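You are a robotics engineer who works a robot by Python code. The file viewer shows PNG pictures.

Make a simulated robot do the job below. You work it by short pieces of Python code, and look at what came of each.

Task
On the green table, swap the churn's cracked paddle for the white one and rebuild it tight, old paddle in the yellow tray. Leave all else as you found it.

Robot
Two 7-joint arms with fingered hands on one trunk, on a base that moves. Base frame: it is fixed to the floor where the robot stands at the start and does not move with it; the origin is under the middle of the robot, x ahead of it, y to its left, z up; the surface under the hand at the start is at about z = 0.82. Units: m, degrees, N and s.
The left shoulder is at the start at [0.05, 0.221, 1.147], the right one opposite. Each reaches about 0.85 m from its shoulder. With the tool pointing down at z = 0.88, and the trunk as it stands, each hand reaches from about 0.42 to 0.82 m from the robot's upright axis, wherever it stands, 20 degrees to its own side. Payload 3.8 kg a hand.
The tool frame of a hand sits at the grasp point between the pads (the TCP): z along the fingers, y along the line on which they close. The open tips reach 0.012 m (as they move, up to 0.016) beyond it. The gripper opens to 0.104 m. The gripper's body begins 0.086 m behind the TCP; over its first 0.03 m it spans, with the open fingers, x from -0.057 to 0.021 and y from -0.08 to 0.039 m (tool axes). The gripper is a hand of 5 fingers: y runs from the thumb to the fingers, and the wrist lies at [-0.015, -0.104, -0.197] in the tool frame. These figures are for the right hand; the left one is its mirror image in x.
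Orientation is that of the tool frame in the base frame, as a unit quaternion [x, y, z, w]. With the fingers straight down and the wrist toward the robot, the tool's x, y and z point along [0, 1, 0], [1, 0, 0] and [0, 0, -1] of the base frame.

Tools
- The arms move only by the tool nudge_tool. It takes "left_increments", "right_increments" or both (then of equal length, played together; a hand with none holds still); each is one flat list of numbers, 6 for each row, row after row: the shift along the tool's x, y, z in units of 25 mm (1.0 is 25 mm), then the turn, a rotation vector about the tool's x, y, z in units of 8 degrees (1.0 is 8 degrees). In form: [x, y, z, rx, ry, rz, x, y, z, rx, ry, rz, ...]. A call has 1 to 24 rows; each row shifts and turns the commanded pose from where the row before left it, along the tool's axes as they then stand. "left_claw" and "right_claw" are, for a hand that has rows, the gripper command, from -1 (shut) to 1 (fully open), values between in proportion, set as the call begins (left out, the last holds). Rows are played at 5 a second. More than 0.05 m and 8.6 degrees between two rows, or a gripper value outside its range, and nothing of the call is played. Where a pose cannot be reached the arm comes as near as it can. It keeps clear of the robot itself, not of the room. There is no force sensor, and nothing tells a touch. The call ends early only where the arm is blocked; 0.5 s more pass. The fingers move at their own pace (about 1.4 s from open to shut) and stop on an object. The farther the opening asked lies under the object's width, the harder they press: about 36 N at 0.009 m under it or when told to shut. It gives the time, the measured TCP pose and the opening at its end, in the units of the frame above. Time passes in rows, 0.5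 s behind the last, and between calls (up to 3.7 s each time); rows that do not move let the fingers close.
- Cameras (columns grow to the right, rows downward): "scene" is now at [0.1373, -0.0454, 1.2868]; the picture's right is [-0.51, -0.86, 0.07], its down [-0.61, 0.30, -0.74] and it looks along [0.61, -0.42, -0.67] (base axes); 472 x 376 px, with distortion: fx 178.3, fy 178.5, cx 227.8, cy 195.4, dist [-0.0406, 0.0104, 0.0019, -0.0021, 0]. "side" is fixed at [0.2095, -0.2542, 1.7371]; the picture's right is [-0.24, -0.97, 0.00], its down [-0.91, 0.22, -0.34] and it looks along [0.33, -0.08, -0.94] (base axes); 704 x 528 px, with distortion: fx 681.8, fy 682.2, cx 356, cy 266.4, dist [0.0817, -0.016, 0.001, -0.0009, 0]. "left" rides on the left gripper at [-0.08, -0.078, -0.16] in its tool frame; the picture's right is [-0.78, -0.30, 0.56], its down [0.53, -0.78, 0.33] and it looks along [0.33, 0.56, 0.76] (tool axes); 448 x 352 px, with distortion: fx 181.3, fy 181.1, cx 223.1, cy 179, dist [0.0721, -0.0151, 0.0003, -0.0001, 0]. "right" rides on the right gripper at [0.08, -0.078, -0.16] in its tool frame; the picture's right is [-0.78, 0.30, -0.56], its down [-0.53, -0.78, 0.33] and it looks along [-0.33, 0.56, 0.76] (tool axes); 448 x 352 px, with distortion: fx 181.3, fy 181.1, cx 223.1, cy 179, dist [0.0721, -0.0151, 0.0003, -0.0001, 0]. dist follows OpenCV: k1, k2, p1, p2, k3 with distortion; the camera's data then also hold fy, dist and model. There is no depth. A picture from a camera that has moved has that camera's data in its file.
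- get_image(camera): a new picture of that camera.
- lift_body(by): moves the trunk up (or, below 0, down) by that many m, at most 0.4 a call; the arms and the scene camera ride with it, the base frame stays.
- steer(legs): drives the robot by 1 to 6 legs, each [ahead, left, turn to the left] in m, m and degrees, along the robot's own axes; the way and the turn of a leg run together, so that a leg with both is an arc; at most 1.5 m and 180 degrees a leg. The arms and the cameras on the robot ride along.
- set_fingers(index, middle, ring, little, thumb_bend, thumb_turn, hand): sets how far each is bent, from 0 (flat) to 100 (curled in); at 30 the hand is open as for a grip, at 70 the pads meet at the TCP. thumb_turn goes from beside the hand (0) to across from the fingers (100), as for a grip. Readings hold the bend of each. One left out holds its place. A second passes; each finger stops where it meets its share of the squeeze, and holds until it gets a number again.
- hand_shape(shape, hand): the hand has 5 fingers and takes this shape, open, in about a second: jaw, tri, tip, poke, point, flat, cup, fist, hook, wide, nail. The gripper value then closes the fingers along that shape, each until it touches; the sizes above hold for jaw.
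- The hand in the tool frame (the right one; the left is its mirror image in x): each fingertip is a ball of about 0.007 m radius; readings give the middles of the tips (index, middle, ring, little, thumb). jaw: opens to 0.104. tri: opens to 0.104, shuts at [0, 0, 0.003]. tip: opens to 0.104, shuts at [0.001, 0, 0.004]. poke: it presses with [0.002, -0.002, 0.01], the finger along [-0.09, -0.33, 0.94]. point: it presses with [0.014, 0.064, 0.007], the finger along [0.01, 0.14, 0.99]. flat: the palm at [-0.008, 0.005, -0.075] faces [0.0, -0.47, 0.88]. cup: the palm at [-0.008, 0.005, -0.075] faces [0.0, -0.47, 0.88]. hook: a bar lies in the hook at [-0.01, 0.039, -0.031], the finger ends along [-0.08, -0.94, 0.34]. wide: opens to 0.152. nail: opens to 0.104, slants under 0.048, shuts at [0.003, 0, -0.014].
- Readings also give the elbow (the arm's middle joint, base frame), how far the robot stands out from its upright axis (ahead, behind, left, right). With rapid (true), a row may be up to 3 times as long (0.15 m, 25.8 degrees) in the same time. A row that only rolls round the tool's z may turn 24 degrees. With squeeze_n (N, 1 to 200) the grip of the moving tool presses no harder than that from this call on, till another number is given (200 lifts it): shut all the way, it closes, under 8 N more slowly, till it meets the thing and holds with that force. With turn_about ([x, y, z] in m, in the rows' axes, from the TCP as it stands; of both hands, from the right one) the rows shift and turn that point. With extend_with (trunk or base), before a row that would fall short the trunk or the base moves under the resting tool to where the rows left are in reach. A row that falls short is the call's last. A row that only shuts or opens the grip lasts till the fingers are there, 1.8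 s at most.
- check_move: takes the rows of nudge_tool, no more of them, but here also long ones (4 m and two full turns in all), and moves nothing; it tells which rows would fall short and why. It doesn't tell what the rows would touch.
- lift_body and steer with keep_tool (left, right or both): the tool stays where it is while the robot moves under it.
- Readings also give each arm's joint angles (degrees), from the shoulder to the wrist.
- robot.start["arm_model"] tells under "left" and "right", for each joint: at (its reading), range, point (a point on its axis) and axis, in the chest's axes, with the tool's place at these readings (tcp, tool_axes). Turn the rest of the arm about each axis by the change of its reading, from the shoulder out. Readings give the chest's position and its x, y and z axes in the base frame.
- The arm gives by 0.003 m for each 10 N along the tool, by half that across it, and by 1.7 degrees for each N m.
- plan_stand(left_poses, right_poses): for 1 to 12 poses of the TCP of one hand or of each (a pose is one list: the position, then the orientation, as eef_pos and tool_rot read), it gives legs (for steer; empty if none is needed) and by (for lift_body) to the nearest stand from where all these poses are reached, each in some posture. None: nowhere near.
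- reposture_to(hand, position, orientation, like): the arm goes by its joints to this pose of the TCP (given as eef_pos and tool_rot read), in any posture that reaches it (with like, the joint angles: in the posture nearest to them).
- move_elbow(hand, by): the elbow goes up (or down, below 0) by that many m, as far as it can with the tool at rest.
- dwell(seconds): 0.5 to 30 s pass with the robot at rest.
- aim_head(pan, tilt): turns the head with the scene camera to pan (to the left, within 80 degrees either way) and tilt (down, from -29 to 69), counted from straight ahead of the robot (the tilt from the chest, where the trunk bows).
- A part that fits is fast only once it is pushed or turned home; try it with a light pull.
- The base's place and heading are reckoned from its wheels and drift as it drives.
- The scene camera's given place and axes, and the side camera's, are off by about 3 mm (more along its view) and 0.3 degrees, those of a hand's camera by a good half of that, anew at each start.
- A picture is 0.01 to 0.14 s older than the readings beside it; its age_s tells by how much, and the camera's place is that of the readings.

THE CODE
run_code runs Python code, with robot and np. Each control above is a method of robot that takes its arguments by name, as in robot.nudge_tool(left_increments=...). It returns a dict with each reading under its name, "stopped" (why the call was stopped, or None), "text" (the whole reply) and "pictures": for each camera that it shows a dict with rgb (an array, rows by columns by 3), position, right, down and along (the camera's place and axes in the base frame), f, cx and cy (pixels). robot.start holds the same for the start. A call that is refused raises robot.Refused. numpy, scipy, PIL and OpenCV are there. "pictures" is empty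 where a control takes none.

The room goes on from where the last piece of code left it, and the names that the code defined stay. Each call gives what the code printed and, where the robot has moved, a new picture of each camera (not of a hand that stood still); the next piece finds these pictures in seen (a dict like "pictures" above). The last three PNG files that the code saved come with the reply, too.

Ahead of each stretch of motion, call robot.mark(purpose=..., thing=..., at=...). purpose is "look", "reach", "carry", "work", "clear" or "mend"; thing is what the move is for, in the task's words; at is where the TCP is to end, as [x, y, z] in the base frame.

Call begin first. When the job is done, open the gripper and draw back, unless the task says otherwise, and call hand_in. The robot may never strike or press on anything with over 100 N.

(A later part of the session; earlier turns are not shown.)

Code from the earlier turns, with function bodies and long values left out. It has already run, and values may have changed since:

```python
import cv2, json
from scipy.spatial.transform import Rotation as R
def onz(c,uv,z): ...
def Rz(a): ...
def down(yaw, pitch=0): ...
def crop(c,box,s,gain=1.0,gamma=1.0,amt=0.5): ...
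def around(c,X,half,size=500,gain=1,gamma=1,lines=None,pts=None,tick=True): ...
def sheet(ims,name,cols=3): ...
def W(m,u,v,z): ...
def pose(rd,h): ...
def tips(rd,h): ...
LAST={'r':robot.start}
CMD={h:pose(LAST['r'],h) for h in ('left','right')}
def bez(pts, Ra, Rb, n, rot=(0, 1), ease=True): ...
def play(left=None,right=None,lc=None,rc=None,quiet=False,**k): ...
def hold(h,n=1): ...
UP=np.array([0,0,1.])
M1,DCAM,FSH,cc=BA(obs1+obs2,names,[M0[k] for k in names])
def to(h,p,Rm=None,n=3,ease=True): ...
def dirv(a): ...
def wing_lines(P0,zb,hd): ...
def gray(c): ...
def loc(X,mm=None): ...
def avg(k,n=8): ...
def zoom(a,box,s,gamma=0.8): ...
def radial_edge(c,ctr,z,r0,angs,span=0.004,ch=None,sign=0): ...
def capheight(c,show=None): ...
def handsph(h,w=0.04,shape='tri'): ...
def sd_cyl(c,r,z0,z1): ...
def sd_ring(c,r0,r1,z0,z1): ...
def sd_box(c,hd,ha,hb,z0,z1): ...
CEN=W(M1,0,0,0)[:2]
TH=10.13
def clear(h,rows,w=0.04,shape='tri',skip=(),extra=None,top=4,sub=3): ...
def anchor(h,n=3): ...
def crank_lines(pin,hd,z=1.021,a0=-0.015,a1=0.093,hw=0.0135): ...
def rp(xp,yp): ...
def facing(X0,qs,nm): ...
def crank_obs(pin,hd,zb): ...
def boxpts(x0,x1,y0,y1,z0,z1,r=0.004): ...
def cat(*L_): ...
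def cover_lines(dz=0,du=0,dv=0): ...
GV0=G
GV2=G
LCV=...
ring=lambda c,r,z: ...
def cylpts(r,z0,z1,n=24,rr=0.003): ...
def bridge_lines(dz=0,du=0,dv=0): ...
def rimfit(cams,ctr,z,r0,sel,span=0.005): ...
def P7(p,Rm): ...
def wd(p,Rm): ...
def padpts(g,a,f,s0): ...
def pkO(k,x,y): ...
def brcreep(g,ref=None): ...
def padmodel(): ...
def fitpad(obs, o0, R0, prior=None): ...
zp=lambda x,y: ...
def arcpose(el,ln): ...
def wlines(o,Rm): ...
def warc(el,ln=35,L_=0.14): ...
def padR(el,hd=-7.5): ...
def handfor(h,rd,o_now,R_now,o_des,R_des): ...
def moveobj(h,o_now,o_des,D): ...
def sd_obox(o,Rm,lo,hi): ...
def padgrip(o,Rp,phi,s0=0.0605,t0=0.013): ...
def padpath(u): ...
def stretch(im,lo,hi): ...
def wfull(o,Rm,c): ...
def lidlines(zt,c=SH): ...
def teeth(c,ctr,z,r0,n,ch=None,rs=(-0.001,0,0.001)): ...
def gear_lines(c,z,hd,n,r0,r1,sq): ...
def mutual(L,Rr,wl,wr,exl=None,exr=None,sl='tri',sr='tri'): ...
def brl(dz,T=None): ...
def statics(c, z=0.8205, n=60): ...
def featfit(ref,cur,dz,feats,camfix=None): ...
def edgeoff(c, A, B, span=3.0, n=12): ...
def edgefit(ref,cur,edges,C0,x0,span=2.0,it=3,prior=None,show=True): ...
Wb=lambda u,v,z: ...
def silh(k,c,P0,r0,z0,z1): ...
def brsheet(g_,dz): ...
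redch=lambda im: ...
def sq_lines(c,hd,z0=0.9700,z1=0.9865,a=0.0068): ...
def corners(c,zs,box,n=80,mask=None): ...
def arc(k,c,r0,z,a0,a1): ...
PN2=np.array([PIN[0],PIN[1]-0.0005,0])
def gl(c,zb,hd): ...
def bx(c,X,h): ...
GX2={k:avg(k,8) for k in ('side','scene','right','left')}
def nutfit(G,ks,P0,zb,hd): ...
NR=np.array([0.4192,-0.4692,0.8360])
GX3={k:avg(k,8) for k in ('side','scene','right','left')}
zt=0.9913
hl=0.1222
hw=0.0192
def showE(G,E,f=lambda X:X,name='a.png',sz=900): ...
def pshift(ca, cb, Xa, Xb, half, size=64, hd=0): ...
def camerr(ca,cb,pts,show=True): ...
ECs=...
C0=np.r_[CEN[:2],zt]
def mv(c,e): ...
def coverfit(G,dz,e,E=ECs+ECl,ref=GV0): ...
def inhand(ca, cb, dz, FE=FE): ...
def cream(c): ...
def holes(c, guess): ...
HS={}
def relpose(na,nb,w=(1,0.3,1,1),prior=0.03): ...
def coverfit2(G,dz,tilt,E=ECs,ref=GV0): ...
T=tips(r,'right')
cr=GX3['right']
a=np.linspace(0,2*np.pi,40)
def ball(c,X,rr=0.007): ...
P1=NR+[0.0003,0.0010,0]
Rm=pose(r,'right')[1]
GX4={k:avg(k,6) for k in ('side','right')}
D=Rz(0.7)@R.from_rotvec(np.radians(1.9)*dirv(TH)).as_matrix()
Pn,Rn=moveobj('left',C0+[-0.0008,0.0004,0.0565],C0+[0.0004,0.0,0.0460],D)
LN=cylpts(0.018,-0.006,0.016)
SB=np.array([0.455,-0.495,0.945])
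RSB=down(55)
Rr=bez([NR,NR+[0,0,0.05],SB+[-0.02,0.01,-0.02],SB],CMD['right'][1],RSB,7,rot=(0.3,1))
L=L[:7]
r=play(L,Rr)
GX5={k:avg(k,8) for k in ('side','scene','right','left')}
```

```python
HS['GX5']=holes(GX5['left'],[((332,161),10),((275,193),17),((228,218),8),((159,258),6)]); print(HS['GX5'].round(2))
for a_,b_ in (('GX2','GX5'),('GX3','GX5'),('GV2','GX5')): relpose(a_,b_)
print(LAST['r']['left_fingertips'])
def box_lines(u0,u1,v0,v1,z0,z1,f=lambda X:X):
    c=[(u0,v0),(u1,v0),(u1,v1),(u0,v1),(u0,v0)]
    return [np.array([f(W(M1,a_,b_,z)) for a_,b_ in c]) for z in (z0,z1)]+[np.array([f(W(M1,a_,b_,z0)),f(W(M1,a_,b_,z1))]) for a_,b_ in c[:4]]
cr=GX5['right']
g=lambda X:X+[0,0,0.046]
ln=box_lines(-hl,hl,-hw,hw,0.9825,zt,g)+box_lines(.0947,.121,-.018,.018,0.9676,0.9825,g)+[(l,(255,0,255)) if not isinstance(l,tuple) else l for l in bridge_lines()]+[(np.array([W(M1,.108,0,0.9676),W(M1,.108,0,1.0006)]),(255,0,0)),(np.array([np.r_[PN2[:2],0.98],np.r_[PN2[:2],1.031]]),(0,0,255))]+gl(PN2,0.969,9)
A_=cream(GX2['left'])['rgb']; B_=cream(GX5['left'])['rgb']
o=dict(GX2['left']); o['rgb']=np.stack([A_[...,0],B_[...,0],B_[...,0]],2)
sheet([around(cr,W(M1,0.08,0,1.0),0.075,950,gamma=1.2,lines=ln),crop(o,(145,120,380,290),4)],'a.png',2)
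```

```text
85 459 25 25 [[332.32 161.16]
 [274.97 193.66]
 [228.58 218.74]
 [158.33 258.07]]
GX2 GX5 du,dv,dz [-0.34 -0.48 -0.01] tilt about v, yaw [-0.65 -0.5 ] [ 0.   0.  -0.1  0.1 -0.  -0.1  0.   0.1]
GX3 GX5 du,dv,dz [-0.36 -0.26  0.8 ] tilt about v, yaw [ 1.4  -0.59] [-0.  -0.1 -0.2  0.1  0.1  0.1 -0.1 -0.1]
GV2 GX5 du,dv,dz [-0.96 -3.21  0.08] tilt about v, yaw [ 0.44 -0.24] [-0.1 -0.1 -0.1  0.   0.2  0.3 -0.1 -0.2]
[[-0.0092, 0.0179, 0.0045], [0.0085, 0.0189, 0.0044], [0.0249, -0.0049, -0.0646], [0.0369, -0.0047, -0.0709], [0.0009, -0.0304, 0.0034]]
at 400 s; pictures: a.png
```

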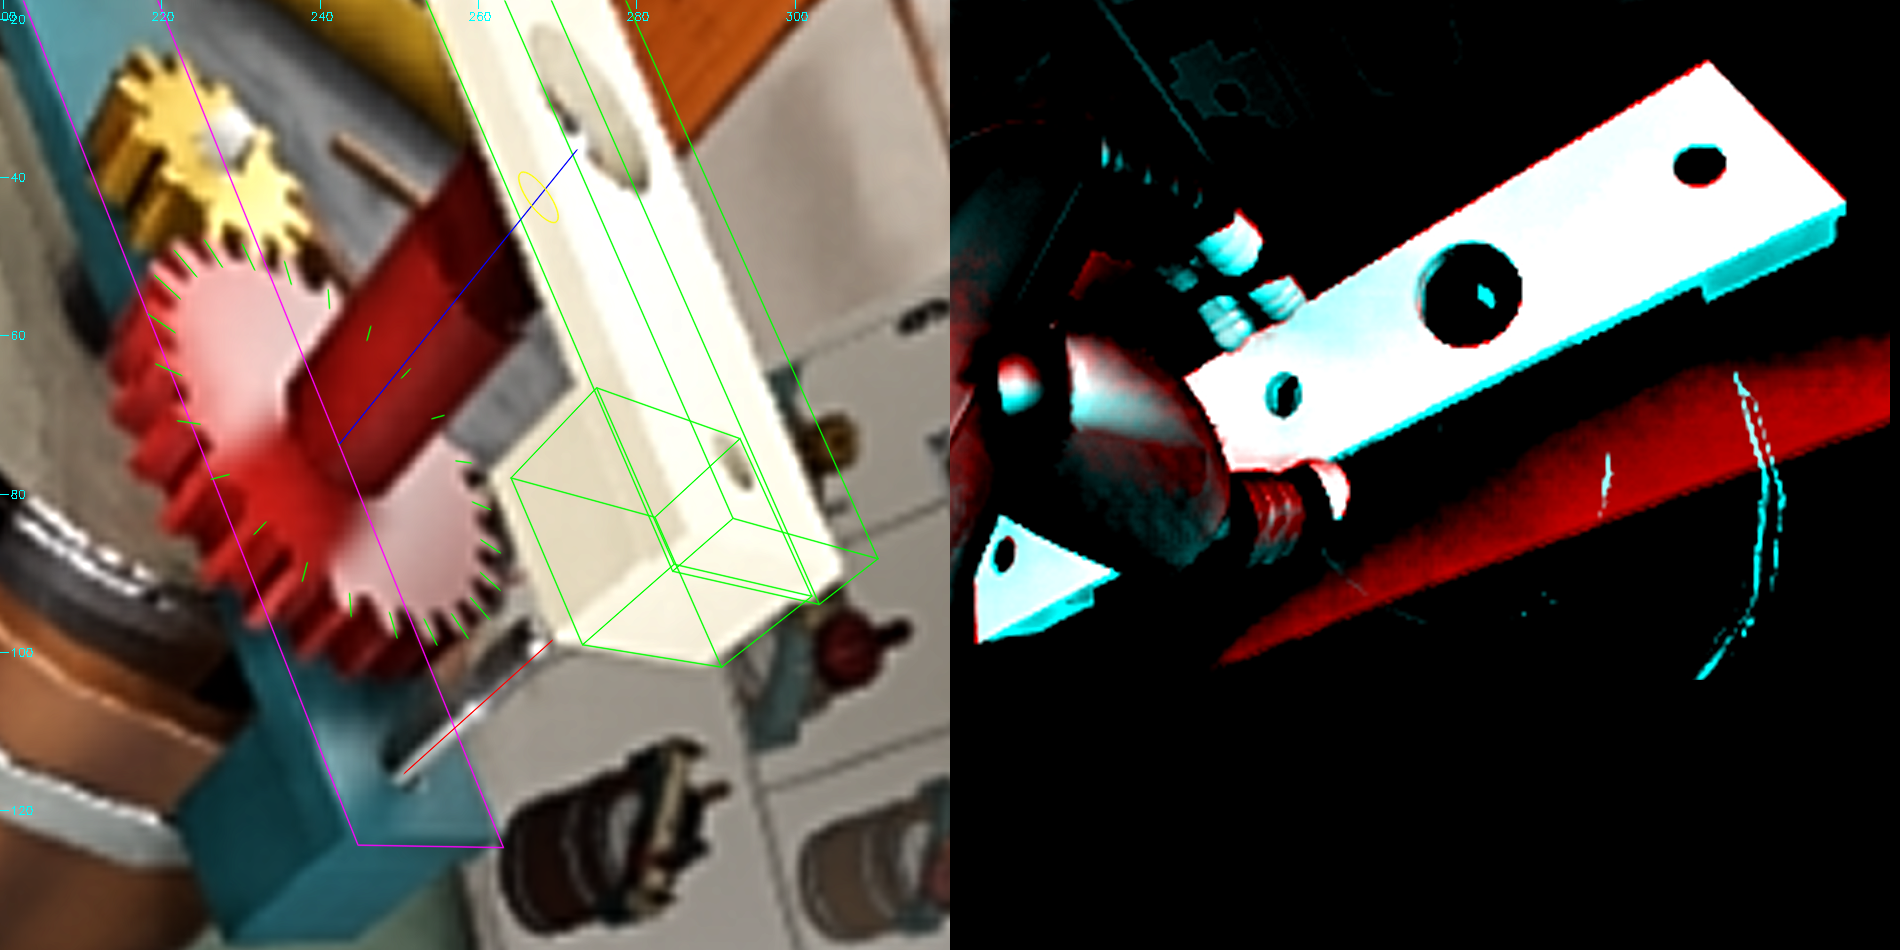

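```python
for t_ in (0.8,1.25,1.6):
    for dz in (0.045,0.046): print('tilt',t_,'dz',dz); x,f=coverfit2(GX5,dz,t_)
# right camera's static bias from the bridge, stud and gear hub
ES=[('right',W(M1,.1,.018,0.9676),W(M1,.12,.018,0.9676)),('right',W(M1,.02,-.018,0.9596),W(M1,.035,-.018,0.9596)),('right',W(M1,.094,-.018,0.9596),W(M1,.084,-.018,0.9596))]+silh('right',cr,W(M1,.108,0,0),0.0035,0.972,0.99)+silh('right',cr,PN2,0.0115,0.986,1.002)
for k,A_,B_ in ES: o_=edgeoff(cr,A_,B_,3.5); print(np.round(o_[0],2),np.round(o_[1],1),o_[2].round(1),o_[3].round(2))
```

```text
tilt 0.8 dz 0.045
bias [0.1, 0.1, 0.1, 0.1, 0.3, -0.1]
res [0.0, -0.0, -0.0, 0.0, -0.0, 0.0]
shift mm [ 5.1e-01 -1.0e-02  4.5e+01] rot deg [ 0.79  0.14 -0.62]
  L du,dv,dz [-0.22  1.66 46.51]
  big du,dv,dz [-0.24 -0.08 44.25]
  R du,dv,dz [-0.25 -0.66 43.49]
tilt 0.8 dz 0.046
bias [0.1, 0.1, 0.1, 0.1, 0.3, -0.1]
res [0.0, -0.0, -0.0, 0.0, -0.2, 0.2]
shift mm [ 8.000e-02 -3.000e-02  4.598e+01] rot deg [ 0.79  0.14 -0.61]
  L du,dv,dz [-0.27  1.23 47.49]
  big du,dv,dz [-0.3  -0.51 45.23]
  R du,dv,dz [-0.31 -1.08 44.47]
tilt 1.25 dz 0.045
bias [0.1, 0.1, 0.1, 0.1, 0.3, -0.1]
res [0.0, -0.0, -0.0, 0.0, 0.1, -0.1]
shift mm [ 0.53 -0.2  45.01] rot deg [ 1.23  0.22 -0.42]
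  L du,dv,dz [-0.2   1.29 47.37]
  big du,dv,dz [-0.24  0.09 43.84]
  R du,dv,dz [-0.26 -0.31 42.66]
tilt 1.25 dz 0.046
bias [0.1, 0.1, 0.1, 0.1, 0.3, -0.1]
res [0.0, -0.0, -0.0, 0.0, -0.1, 0.1]
shift mm [ 0.1  -0.21 45.99] rot deg [ 1.23  0.22 -0.42]
  L du,dv,dz [-0.26  0.86 48.35]
  big du,dv,dz [-0.31 -0.33 44.82]
  R du,dv,dz [-0.32 -0.73 43.64]
tilt 1.6 dz 0.045
bias [0.1, 0.1, 0.1, 0.1, 0.3, -0.1]
res [0.0, -0.0, -0.0, 0.0, 0.1, -0.1]
shift mm [ 0.55 -0.35 45.02] rot deg [ 1.57  0.28 -0.27]
  L du,dv,dz [-0.18  1.   48.04]
  big du,dv,dz [-0.24  0.23 43.52]
  R du,dv,dz [-2.700e-01 -3.000e-02  4.201e+01]
tilt 1.6 dz 0.046
bias [0.1, 0.1, 0.1, 0.1, 0.3, -0.1]
res [0.0, -0.0, -0.0, 0.0, -0.0, 0.0]
shift mm [ 0.12 -0.35 46.  ] rot deg [ 1.58  0.28 -0.27]
  L du,dv,dz [-0.25  0.57 49.02]
  big du,dv,dz [-0.31 -0.2  44.5 ]
  R du,dv,dz [-0.34 -0.45 42.99]
-0.56 1.8 [259.5 117. ] [-0.92  0.39]
2.36 1.9 [216.7  65.8] [-0.93  0.37]
-1.01 5.0 [232.4 105.7] [ 0.93 -0.37]
1.7 6.3 [256.  106.6] [0.68 0.74]
-3.65 5.6 [259.4 111. ] [0.66 0.75]
-0.52 7.4 [243.2  57.2] [0.8 0.6]
-0.8 7.7 [255.7  72. ] [0.75 0.66]
at 400 s; pictures: none, as the robot has not moved
```

```python
D=Rz(0.5)@R.from_rotvec(np.radians(-0.9)*dirv(TH)).as_matrix()
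Pn,Rn=moveobj('left',C0+[0.0003,-0.00015,0.0455],C0+[0.0005,0.0,0.0365],D)
L=[(Pn+[0,0,0.008],Rn),(Pn+[0,0,0.006],Rn),(Pn+[0,0,0.004],Rn),(Pn+[0,0,0.002],Rn),(Pn,Rn)]
robot.mark(purpose='carry',thing='cover onto the studs',at=list(Pn.round(4)))
r=play(L,None)
def coverlook(name,dz):
    G={k:avg(k,8) for k in ('side','scene','right','left')}; globals()[name]=G
    g=lambda X:X+[0,0,dz]
    ln=box_lines(-hl,hl,-hw,hw,0.9825,zt,g)+box_lines(.0947,.121,-.018,.018,0.9676,0.9825,g)
    sheet([crop(G['left'],(150,110,390,310),3,1,.8),around(G['right'],W(M1,0.08,0,1.0),0.07,720,gamma=1.1,lines=ln),around(G['side'],np.r_[CEN[:2],zt+dz],0.15,720,gamma=.7,lines=cover_lines(dz)),around(G['scene'],np.r_[CEN[:2],1.0],0.15,720,gamma=.7)],'a.png',2)
    return G
G=coverlook('GX6',0.0365)
HS['GX6']=holes(G['left'],[((332,161),10),((275,193),17),((228,218),8),((159,258),6)]); print(HS['GX6'].round(2))
for a_,b_ in (('GX2','GX6'),('GX5','GX6')): y=relpose(a_,b_,w=(1,0,1,1))
x,f=coverfit2(G,0.0365,0.2+np.degrees(y[3:]@dirv(TH)))
```

```text
t 401.6 stopped None
  left cmd [ 0.5054 -0.2639  1.0285] err mm [ 0.2 -0.6 -0.4] deg [-0.2 -0.3 -0.1] open 0.0296 q [93, -10, -91, 69, 53, -90, 90] tips [-0.009, 0.019, 0.0038] [0.0003, -0.0299, 0.0033]
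91 480 45 22 [[331.71 159.34]
 [273.99 192.67]
 [229.32 218.38]
 [159.77 258.89]]
GX2 GX6 du,dv,dz [ 0.19 -0.25 -0.75] tilt about v, yaw [-1.08  0.25] [ 0.   0.   0.   0.  -0.1 -0.1  0.   0. ]
GX5 GX6 du,dv,dz [ 0.56  0.25 -0.75] tilt about v, yaw [-0.4   0.76] [-0. -0.  0. -0.  0.  0. -0. -0.]
bias [0.1, 0.1, 0.1, 0.1, 0.3, -0.1]
res [0.0, -0.0, 0.0, 0.0, -0.0, 0.0]
shift mm [-0.37 -0.23 36.5 ] rot deg [-0.2  -0.03  0.64]
  L du,dv,dz [ 0.25 -1.61 36.12]
  big du,dv,dz [ 0.24  0.2  36.69]
  R du,dv,dz [ 0.23  0.81 36.87]
at 402 s; pictures: scene, left, side, a.png
```

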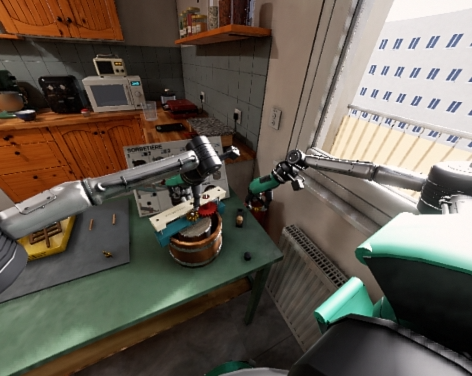

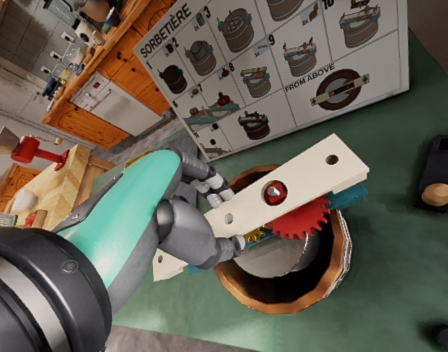

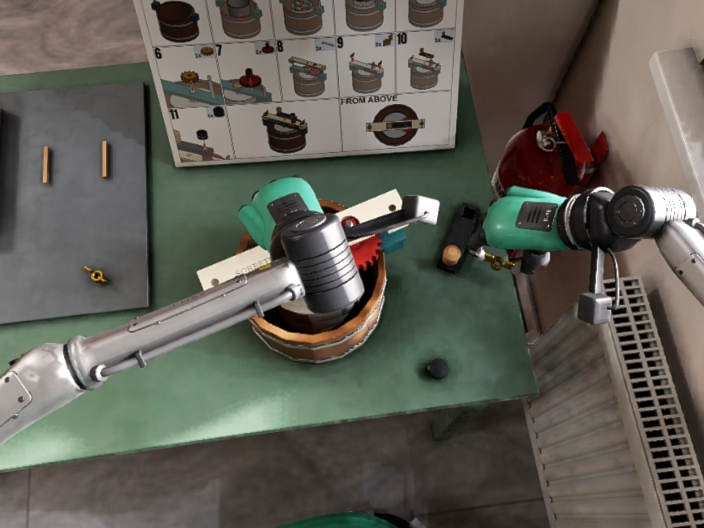

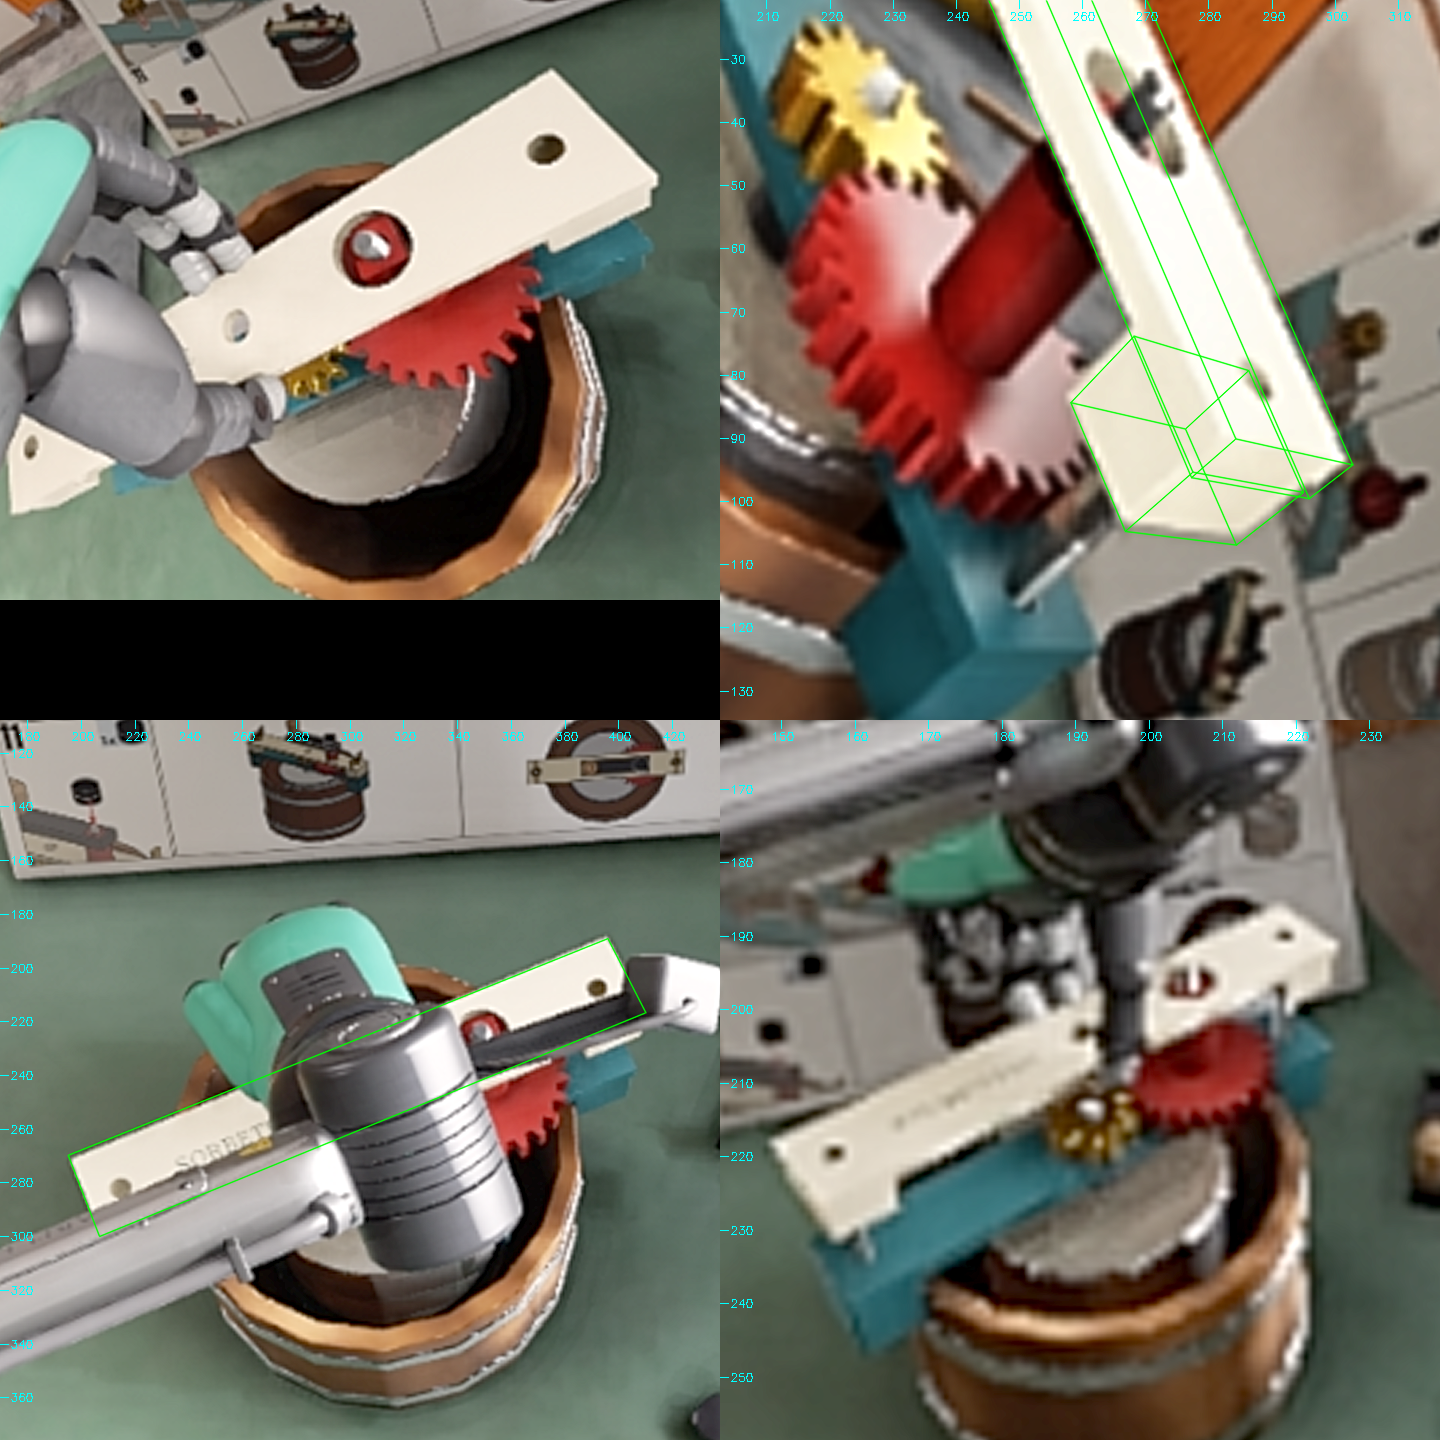

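```python
Pn,Rn=moveobj('left',C0+[0,0,0.0365],C0+0.0007*dirv(TH)+[0,0,0.0365],Rz(-0.45))
def wig(P,Rm,a_,dz,C=C0): 
    D=Rz(a_); c=np.r_[C[:2],P[2]]; return (c+D@(P-c)-[0,0,dz],D@Rm)
L=[wig(Pn,Rn,a_,dz) for a_,dz in ((0,0.001),(0,0.0025),(0,0.004),(-0.25,0.0055),(0.25,0.007),(0,0.0085),(0,0.0105))]
r=play(L,None)
G=coverlook('GX7',0.026)
HS['GX7']=holes(G['left'],[((332,161),10),((275,193),17),((228,218),8),((159,258),6)]); print(HS['GX7'].round(2))
for a_,b_ in (('GX2','GX7'),('GX6','GX7')): y=relpose(a_,b_,w=(1,0,1,1))
x,f=coverfit2(G,0.026,-0.2+np.degrees(y[3:]@dirv(TH)))
```

```text
t 403.4 stopped None
  left cmd [ 0.5061 -0.2638  1.018 ] err mm [-1.1 -1.  -0.7] deg [-0.1 -0.2 -0.2] open 0.0296 q [92, -10, -92, 69, 52, -89, 91] tips [-0.009, 0.019, 0.0038] [0.0003, -0.0299, 0.0033]
90 498 20 23 [[331.68 159.26]
 [273.79 192.76]
 [229.75 220.66]
 [159.85 258.88]]
GX2 GX7 du,dv,dz [-0.23 -1.36 -0.12] tilt about v, yaw [-1.96  0.03] [ 0.3  0.5  0.   0.  -0.8 -1.3  0.5  0.8]
GX6 GX7 du,dv,dz [-0.43 -1.08  0.57] tilt about v, yaw [-0.85 -0.21] [ 0.3  0.5 -0.   0.  -0.7 -1.3  0.5  0.7]
bias [0.1, 0.1, 0.1, 0.1, 0.3, -0.1]
res [0.0, -0.0, -0.0, 0.0, -0.1, 0.1]
shift mm [ 0.94  0.31 25.99] rot deg [-1.03 -0.18 -0.14]
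  L du,dv,dz [ 0.31  1.25 24.02]
  big du,dv,dz [ 0.28  0.84 26.98]
  R du,dv,dz [ 0.28  0.71 27.97]
at 403 s; pictures: scene, left, side, a.png
```

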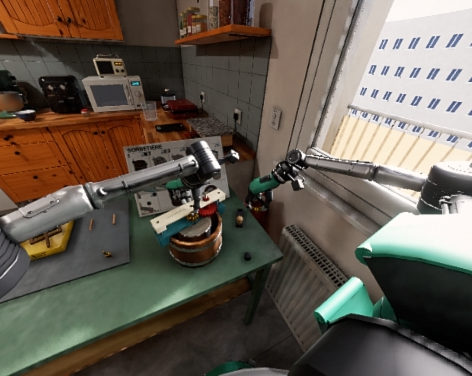

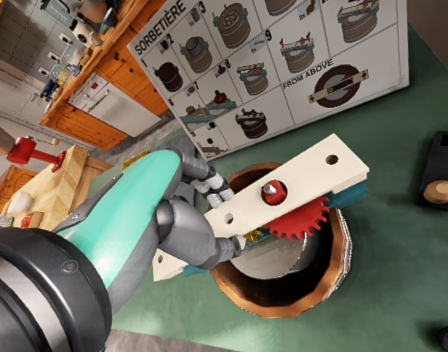

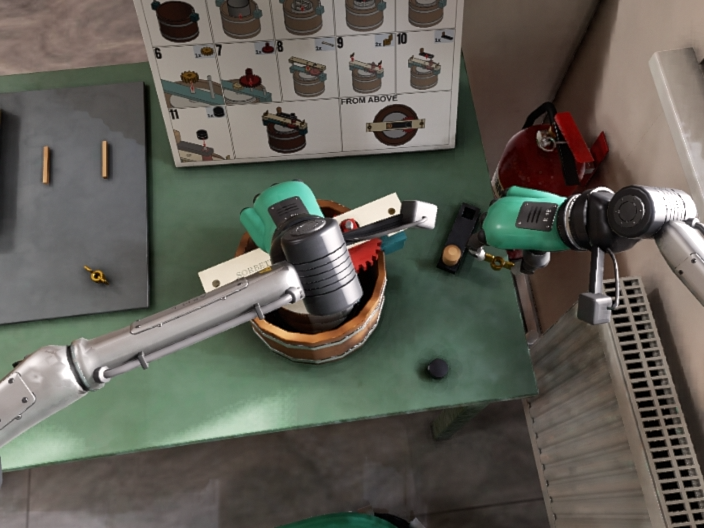

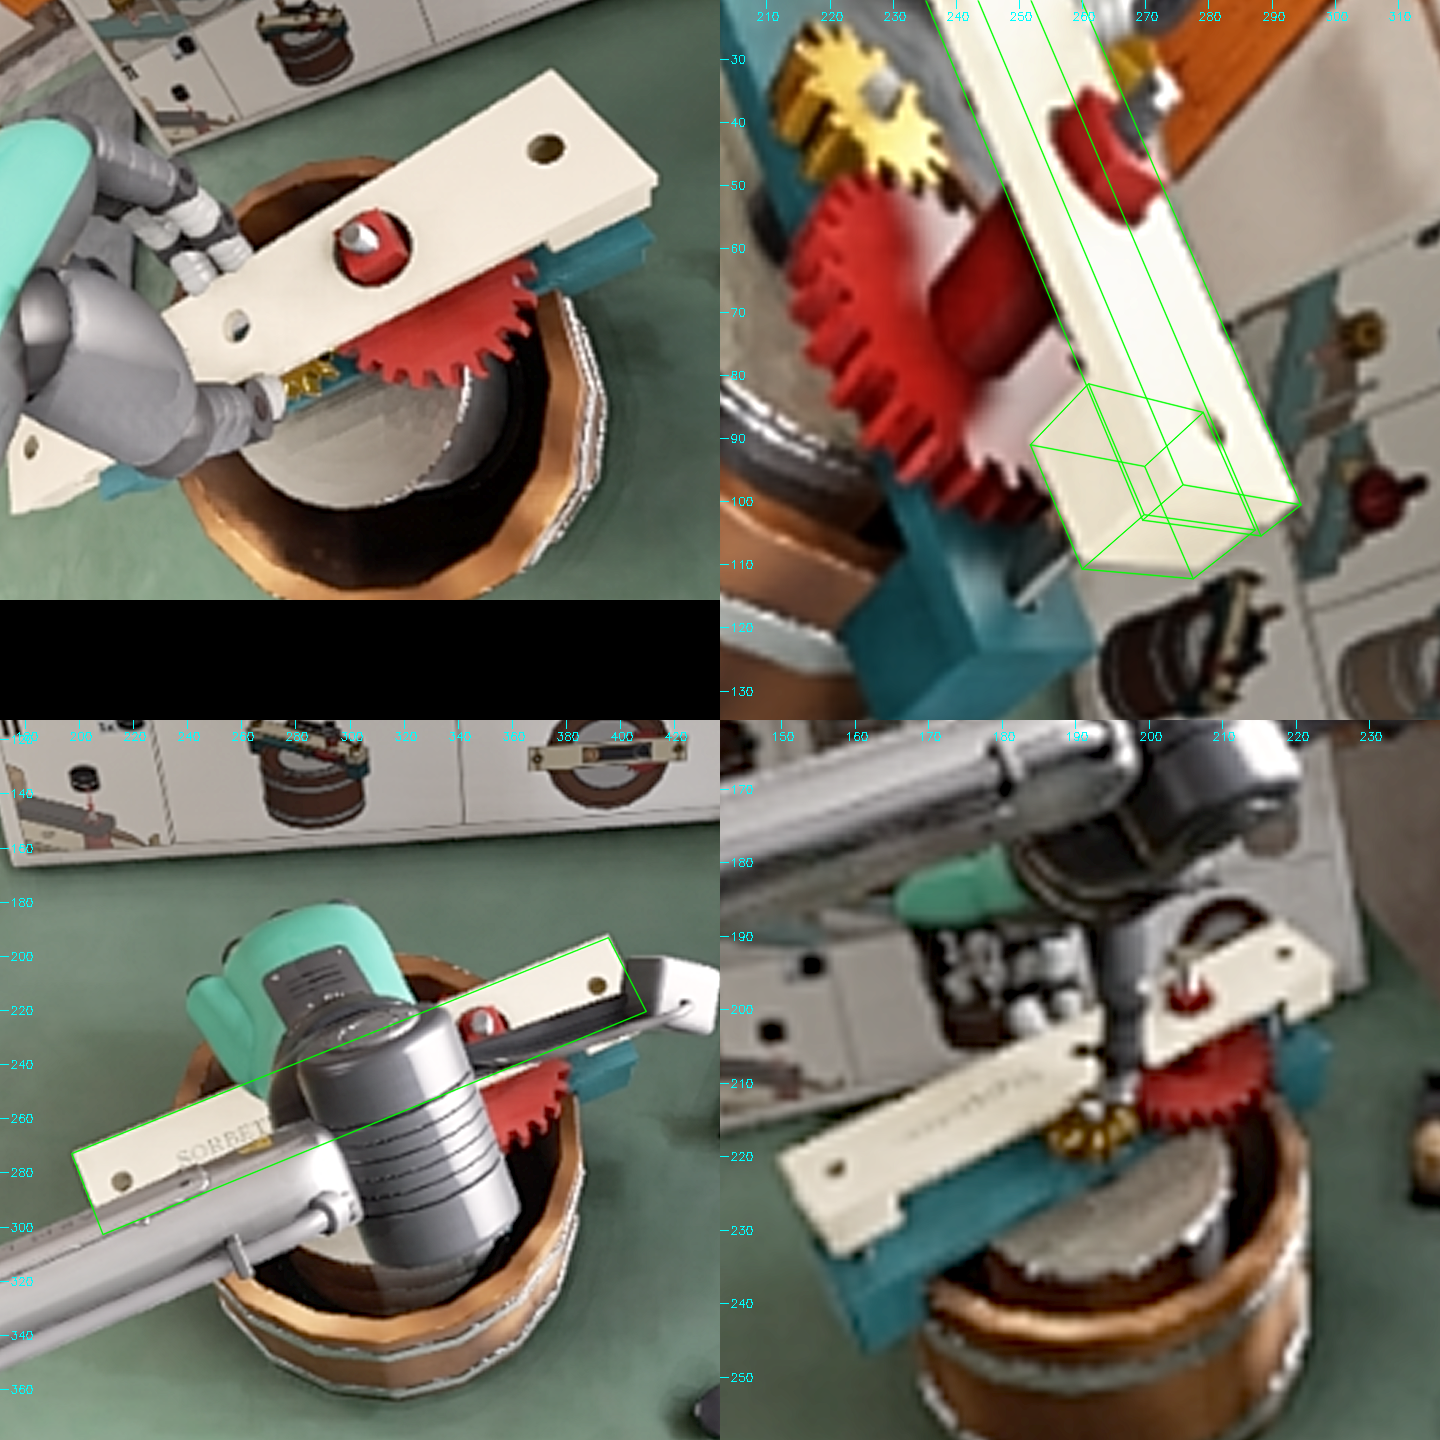

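```python
P_,Rm_=CMD['left']
L=[(P_-[0,0,dz],Rm_) for dz in (0.004,0.009,0.014,0.018,0.021,0.023,0.025,0.0268)]
robot.mark(purpose='carry',thing='cover onto its seat',at=list(L[-1][0].round(4)))
r=play(L,None)
G=coverlook('GX8',0.0)
x,f=coverfit2(G,0.0,0.0)
```

```text
t 405.2 stopped None
  left cmd [ 0.5061 -0.2638  0.9912] err mm [ 0.1 -2.1  8.3] deg [-0.3 -0.6 -0.2] open 0.0299 q [89, -10, -92, 68, 48, -88, 91] tips [-0.009, 0.0183, 0.004] [-0.0009, -0.0312, 0.003]
bias [0.1, 0.1, 0.1, 0.1, 0.3, -0.1]
res [0.0, -0.0, 0.0, -0.0, 0.4, -0.6]
shift mm [4.51 1.08 0.03] rot deg [-0.   -0.   -1.46]
  L du,dv,dz [-0.23  7.38  0.03]
  big du,dv,dz [-0.29  3.25  0.03]
  R du,dv,dz [-0.3   1.87  0.04]
at 405 s; pictures: scene, left, side, a.png
```

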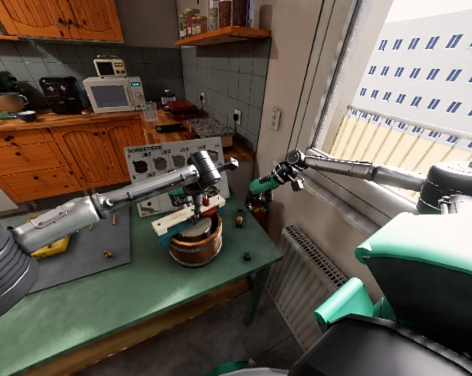

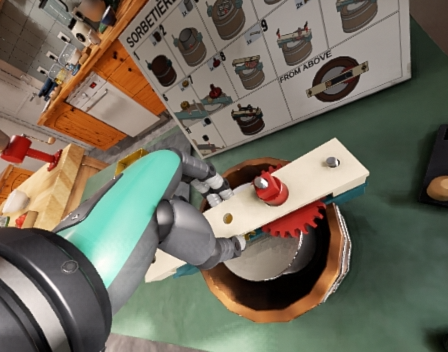

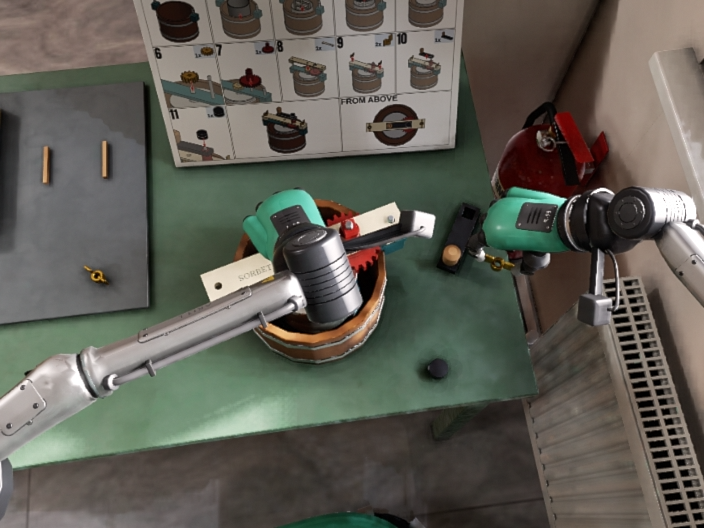

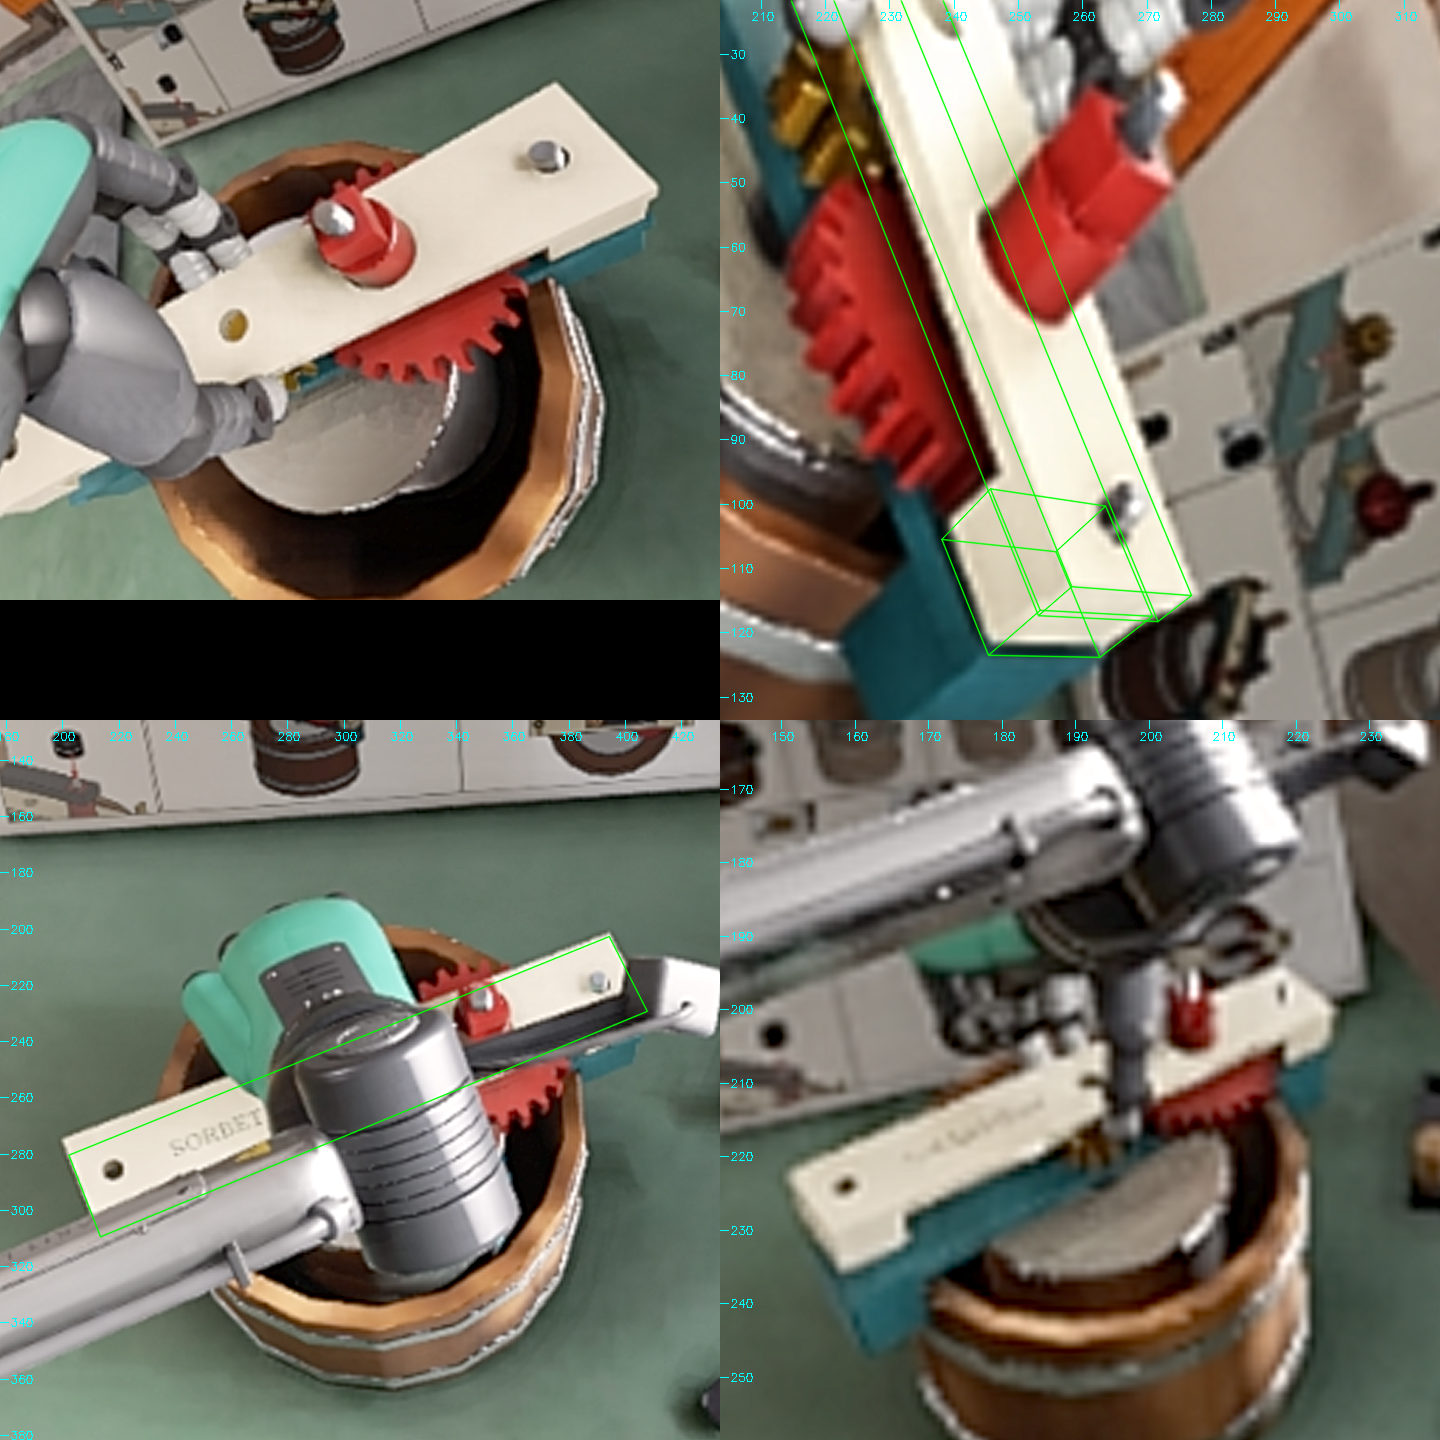

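```python
cs=G['side']
def cen(c,uv,h=6,dark=True):
    m=c['rgb'].astype(np.float32).min(2); u0,v0=int(round(uv[0])),int(round(uv[1])); S=8
    p=cv2.resize(m[v0-h:v0+h+1,u0-h:u0+h+1],None,fx=S,fy=S,interpolation=cv2.INTER_CUBIC)
    hi=np.percentile(p,80); lo=p.min(); n,lab,st,ce=cv2.connectedComponentsWithStats((p<hi-0.25*(hi-lo)).astype(np.uint8))
    k=1+np.argmax(st[1:,4]); return (ce[k]+.5)/S-.5+[u0-h,v0-h],np.sqrt(st[k,4]/np.pi)/S
SL=W(M1,-.108,0,1.0006); SR=W(M1,.108,0,1.0006)
for n,uv,dz in (('GX5',(211,276),0.0484),('GX6',(214,282),0.0361),('GX7',(215,283),0.0258),('GX8',(218,286),0.017)):
    c=globals()[n]['side']; u,rr=cen(c,uv); X=onz(c,u,zt+dz); print(n,u.round(2),round(rr,2),loc(X))
ims=[around(globals()[n]['side'],SL,0.022,450,gamma=.9,pts=[SL]) for n in ('GV0','GX1','GX7','GX8')]
ims+=[around(globals()[n]['left'],SL,0.035,450,gamma=.9,pts=[SL]) for n in ('GV0','GV1','GX7','GX8')]
ims+=[around(globals()[n]['side'],SR,0.022,450,gamma=.9,pts=[SR]) for n in ('GV0','GX1','GX7','GX8')]
ims+=[around(globals()[n]['left'],SR,0.02,450,gamma=.9,pts=[SR]) for n in ('GV0','GV1','GX7','GX8')]
sheet(ims,'a.png',4)
```

```text
GX5 [211.57 276.09] 4.18 [-1.0720e-01 -4.0000e-04  1.0397e+00]
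GX6 [215.17 283.77] 5.34 [-0.1074 -0.0054  1.0274]
GX7 [216.39 284.45] 4.82 [-0.1071 -0.0026  1.0171]
GX8 [217.84 285.52] 3.94 [-1.0660e-01 -1.0000e-03  1.0083e+00]
at 405 s; pictures: a.png
```

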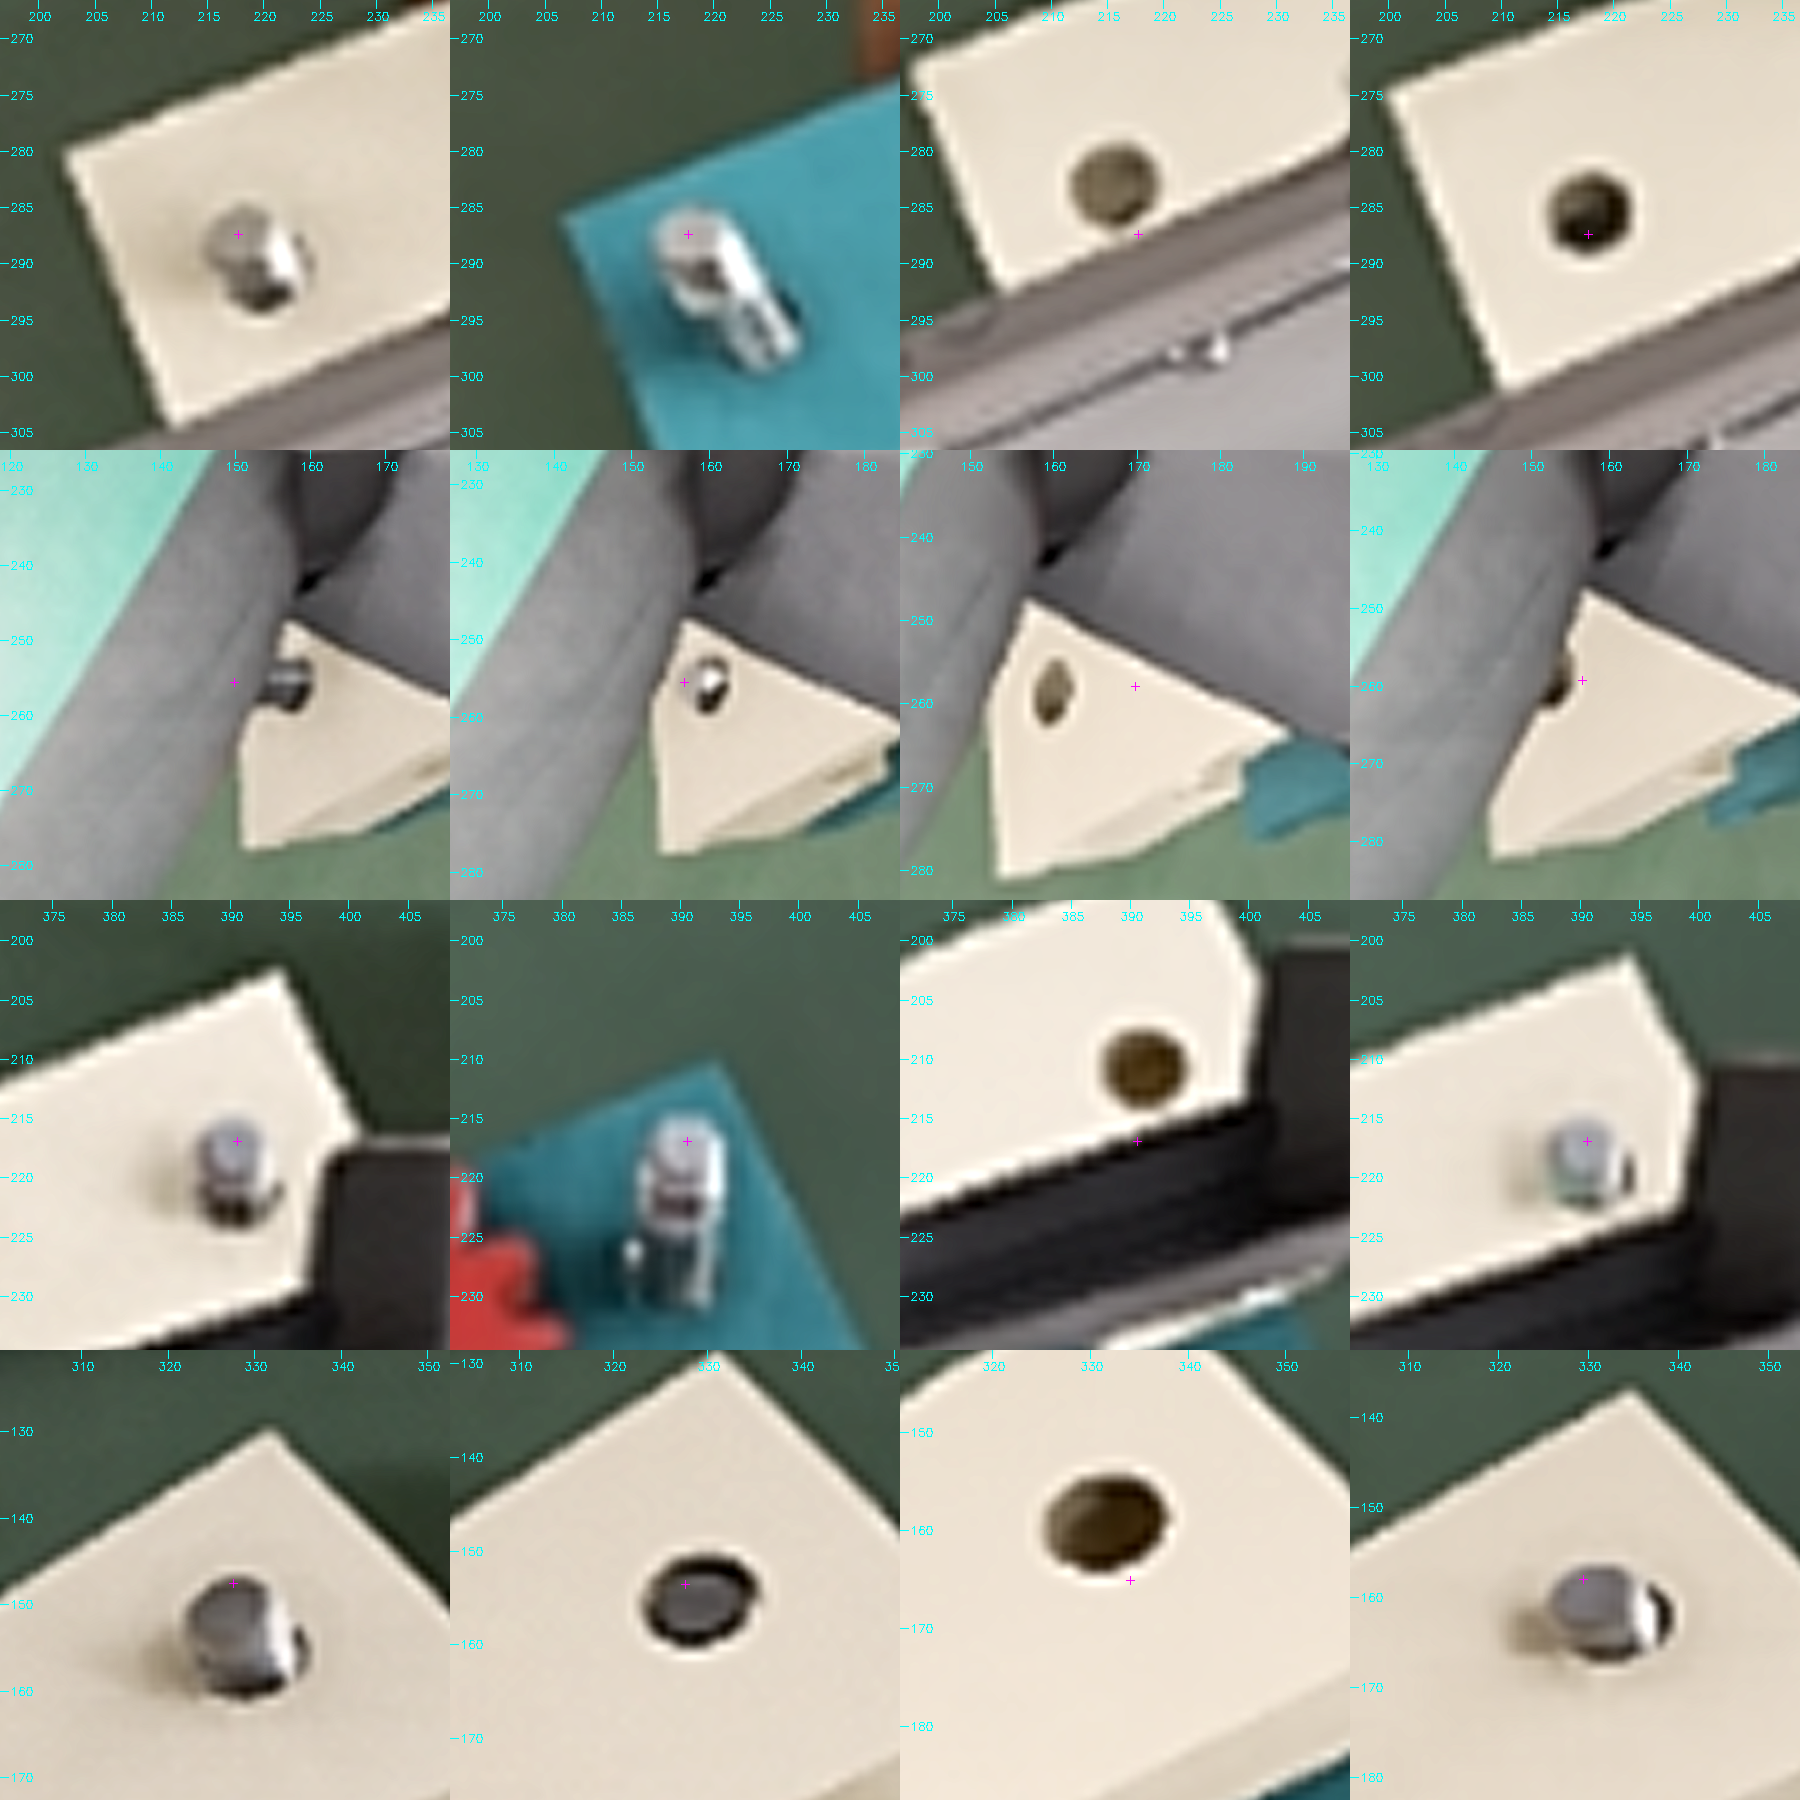

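```python
P_,Rm_=CMD['left']; eu=dirv(TH-90); ev=dirv(TH)
def cv(du,dv,dz,tl=0): return (P_+du*eu+dv*ev+[0,0,dz],R.from_rotvec(np.radians(tl)*ev).as_matrix()@Rm_)
L=[cv(0,0,0.006),cv(-0.0004,0,0.011),cv(-0.0017,0,0.012),cv(-0.0017,0,0.011,-0.4),cv(-0.0017,0,0.009,-0.8),cv(-0.0017,0,0.007,-1),cv(-0.0017,0,0.005,-1)]
robot.mark(purpose='mend',thing='cover onto the left stud',at=list(L[-1][0].round(4)))
r=play(L,None)
G=coverlook('GX9',0.005)
```

```text
t 406.8 stopped None
  left cmd [ 0.5058 -0.2621  0.9962] err mm [ 0.3 -2.6  3.4] deg [-0.1 -0.2 -0. ] open 0.0298 q [88, -9, -91, 70, 48, -88, 91] tips [-0.0092, 0.0201, 0.0043] [-0.0012, -0.0299, 0.0024]
at 407 s; pictures: scene, side, a.png
```

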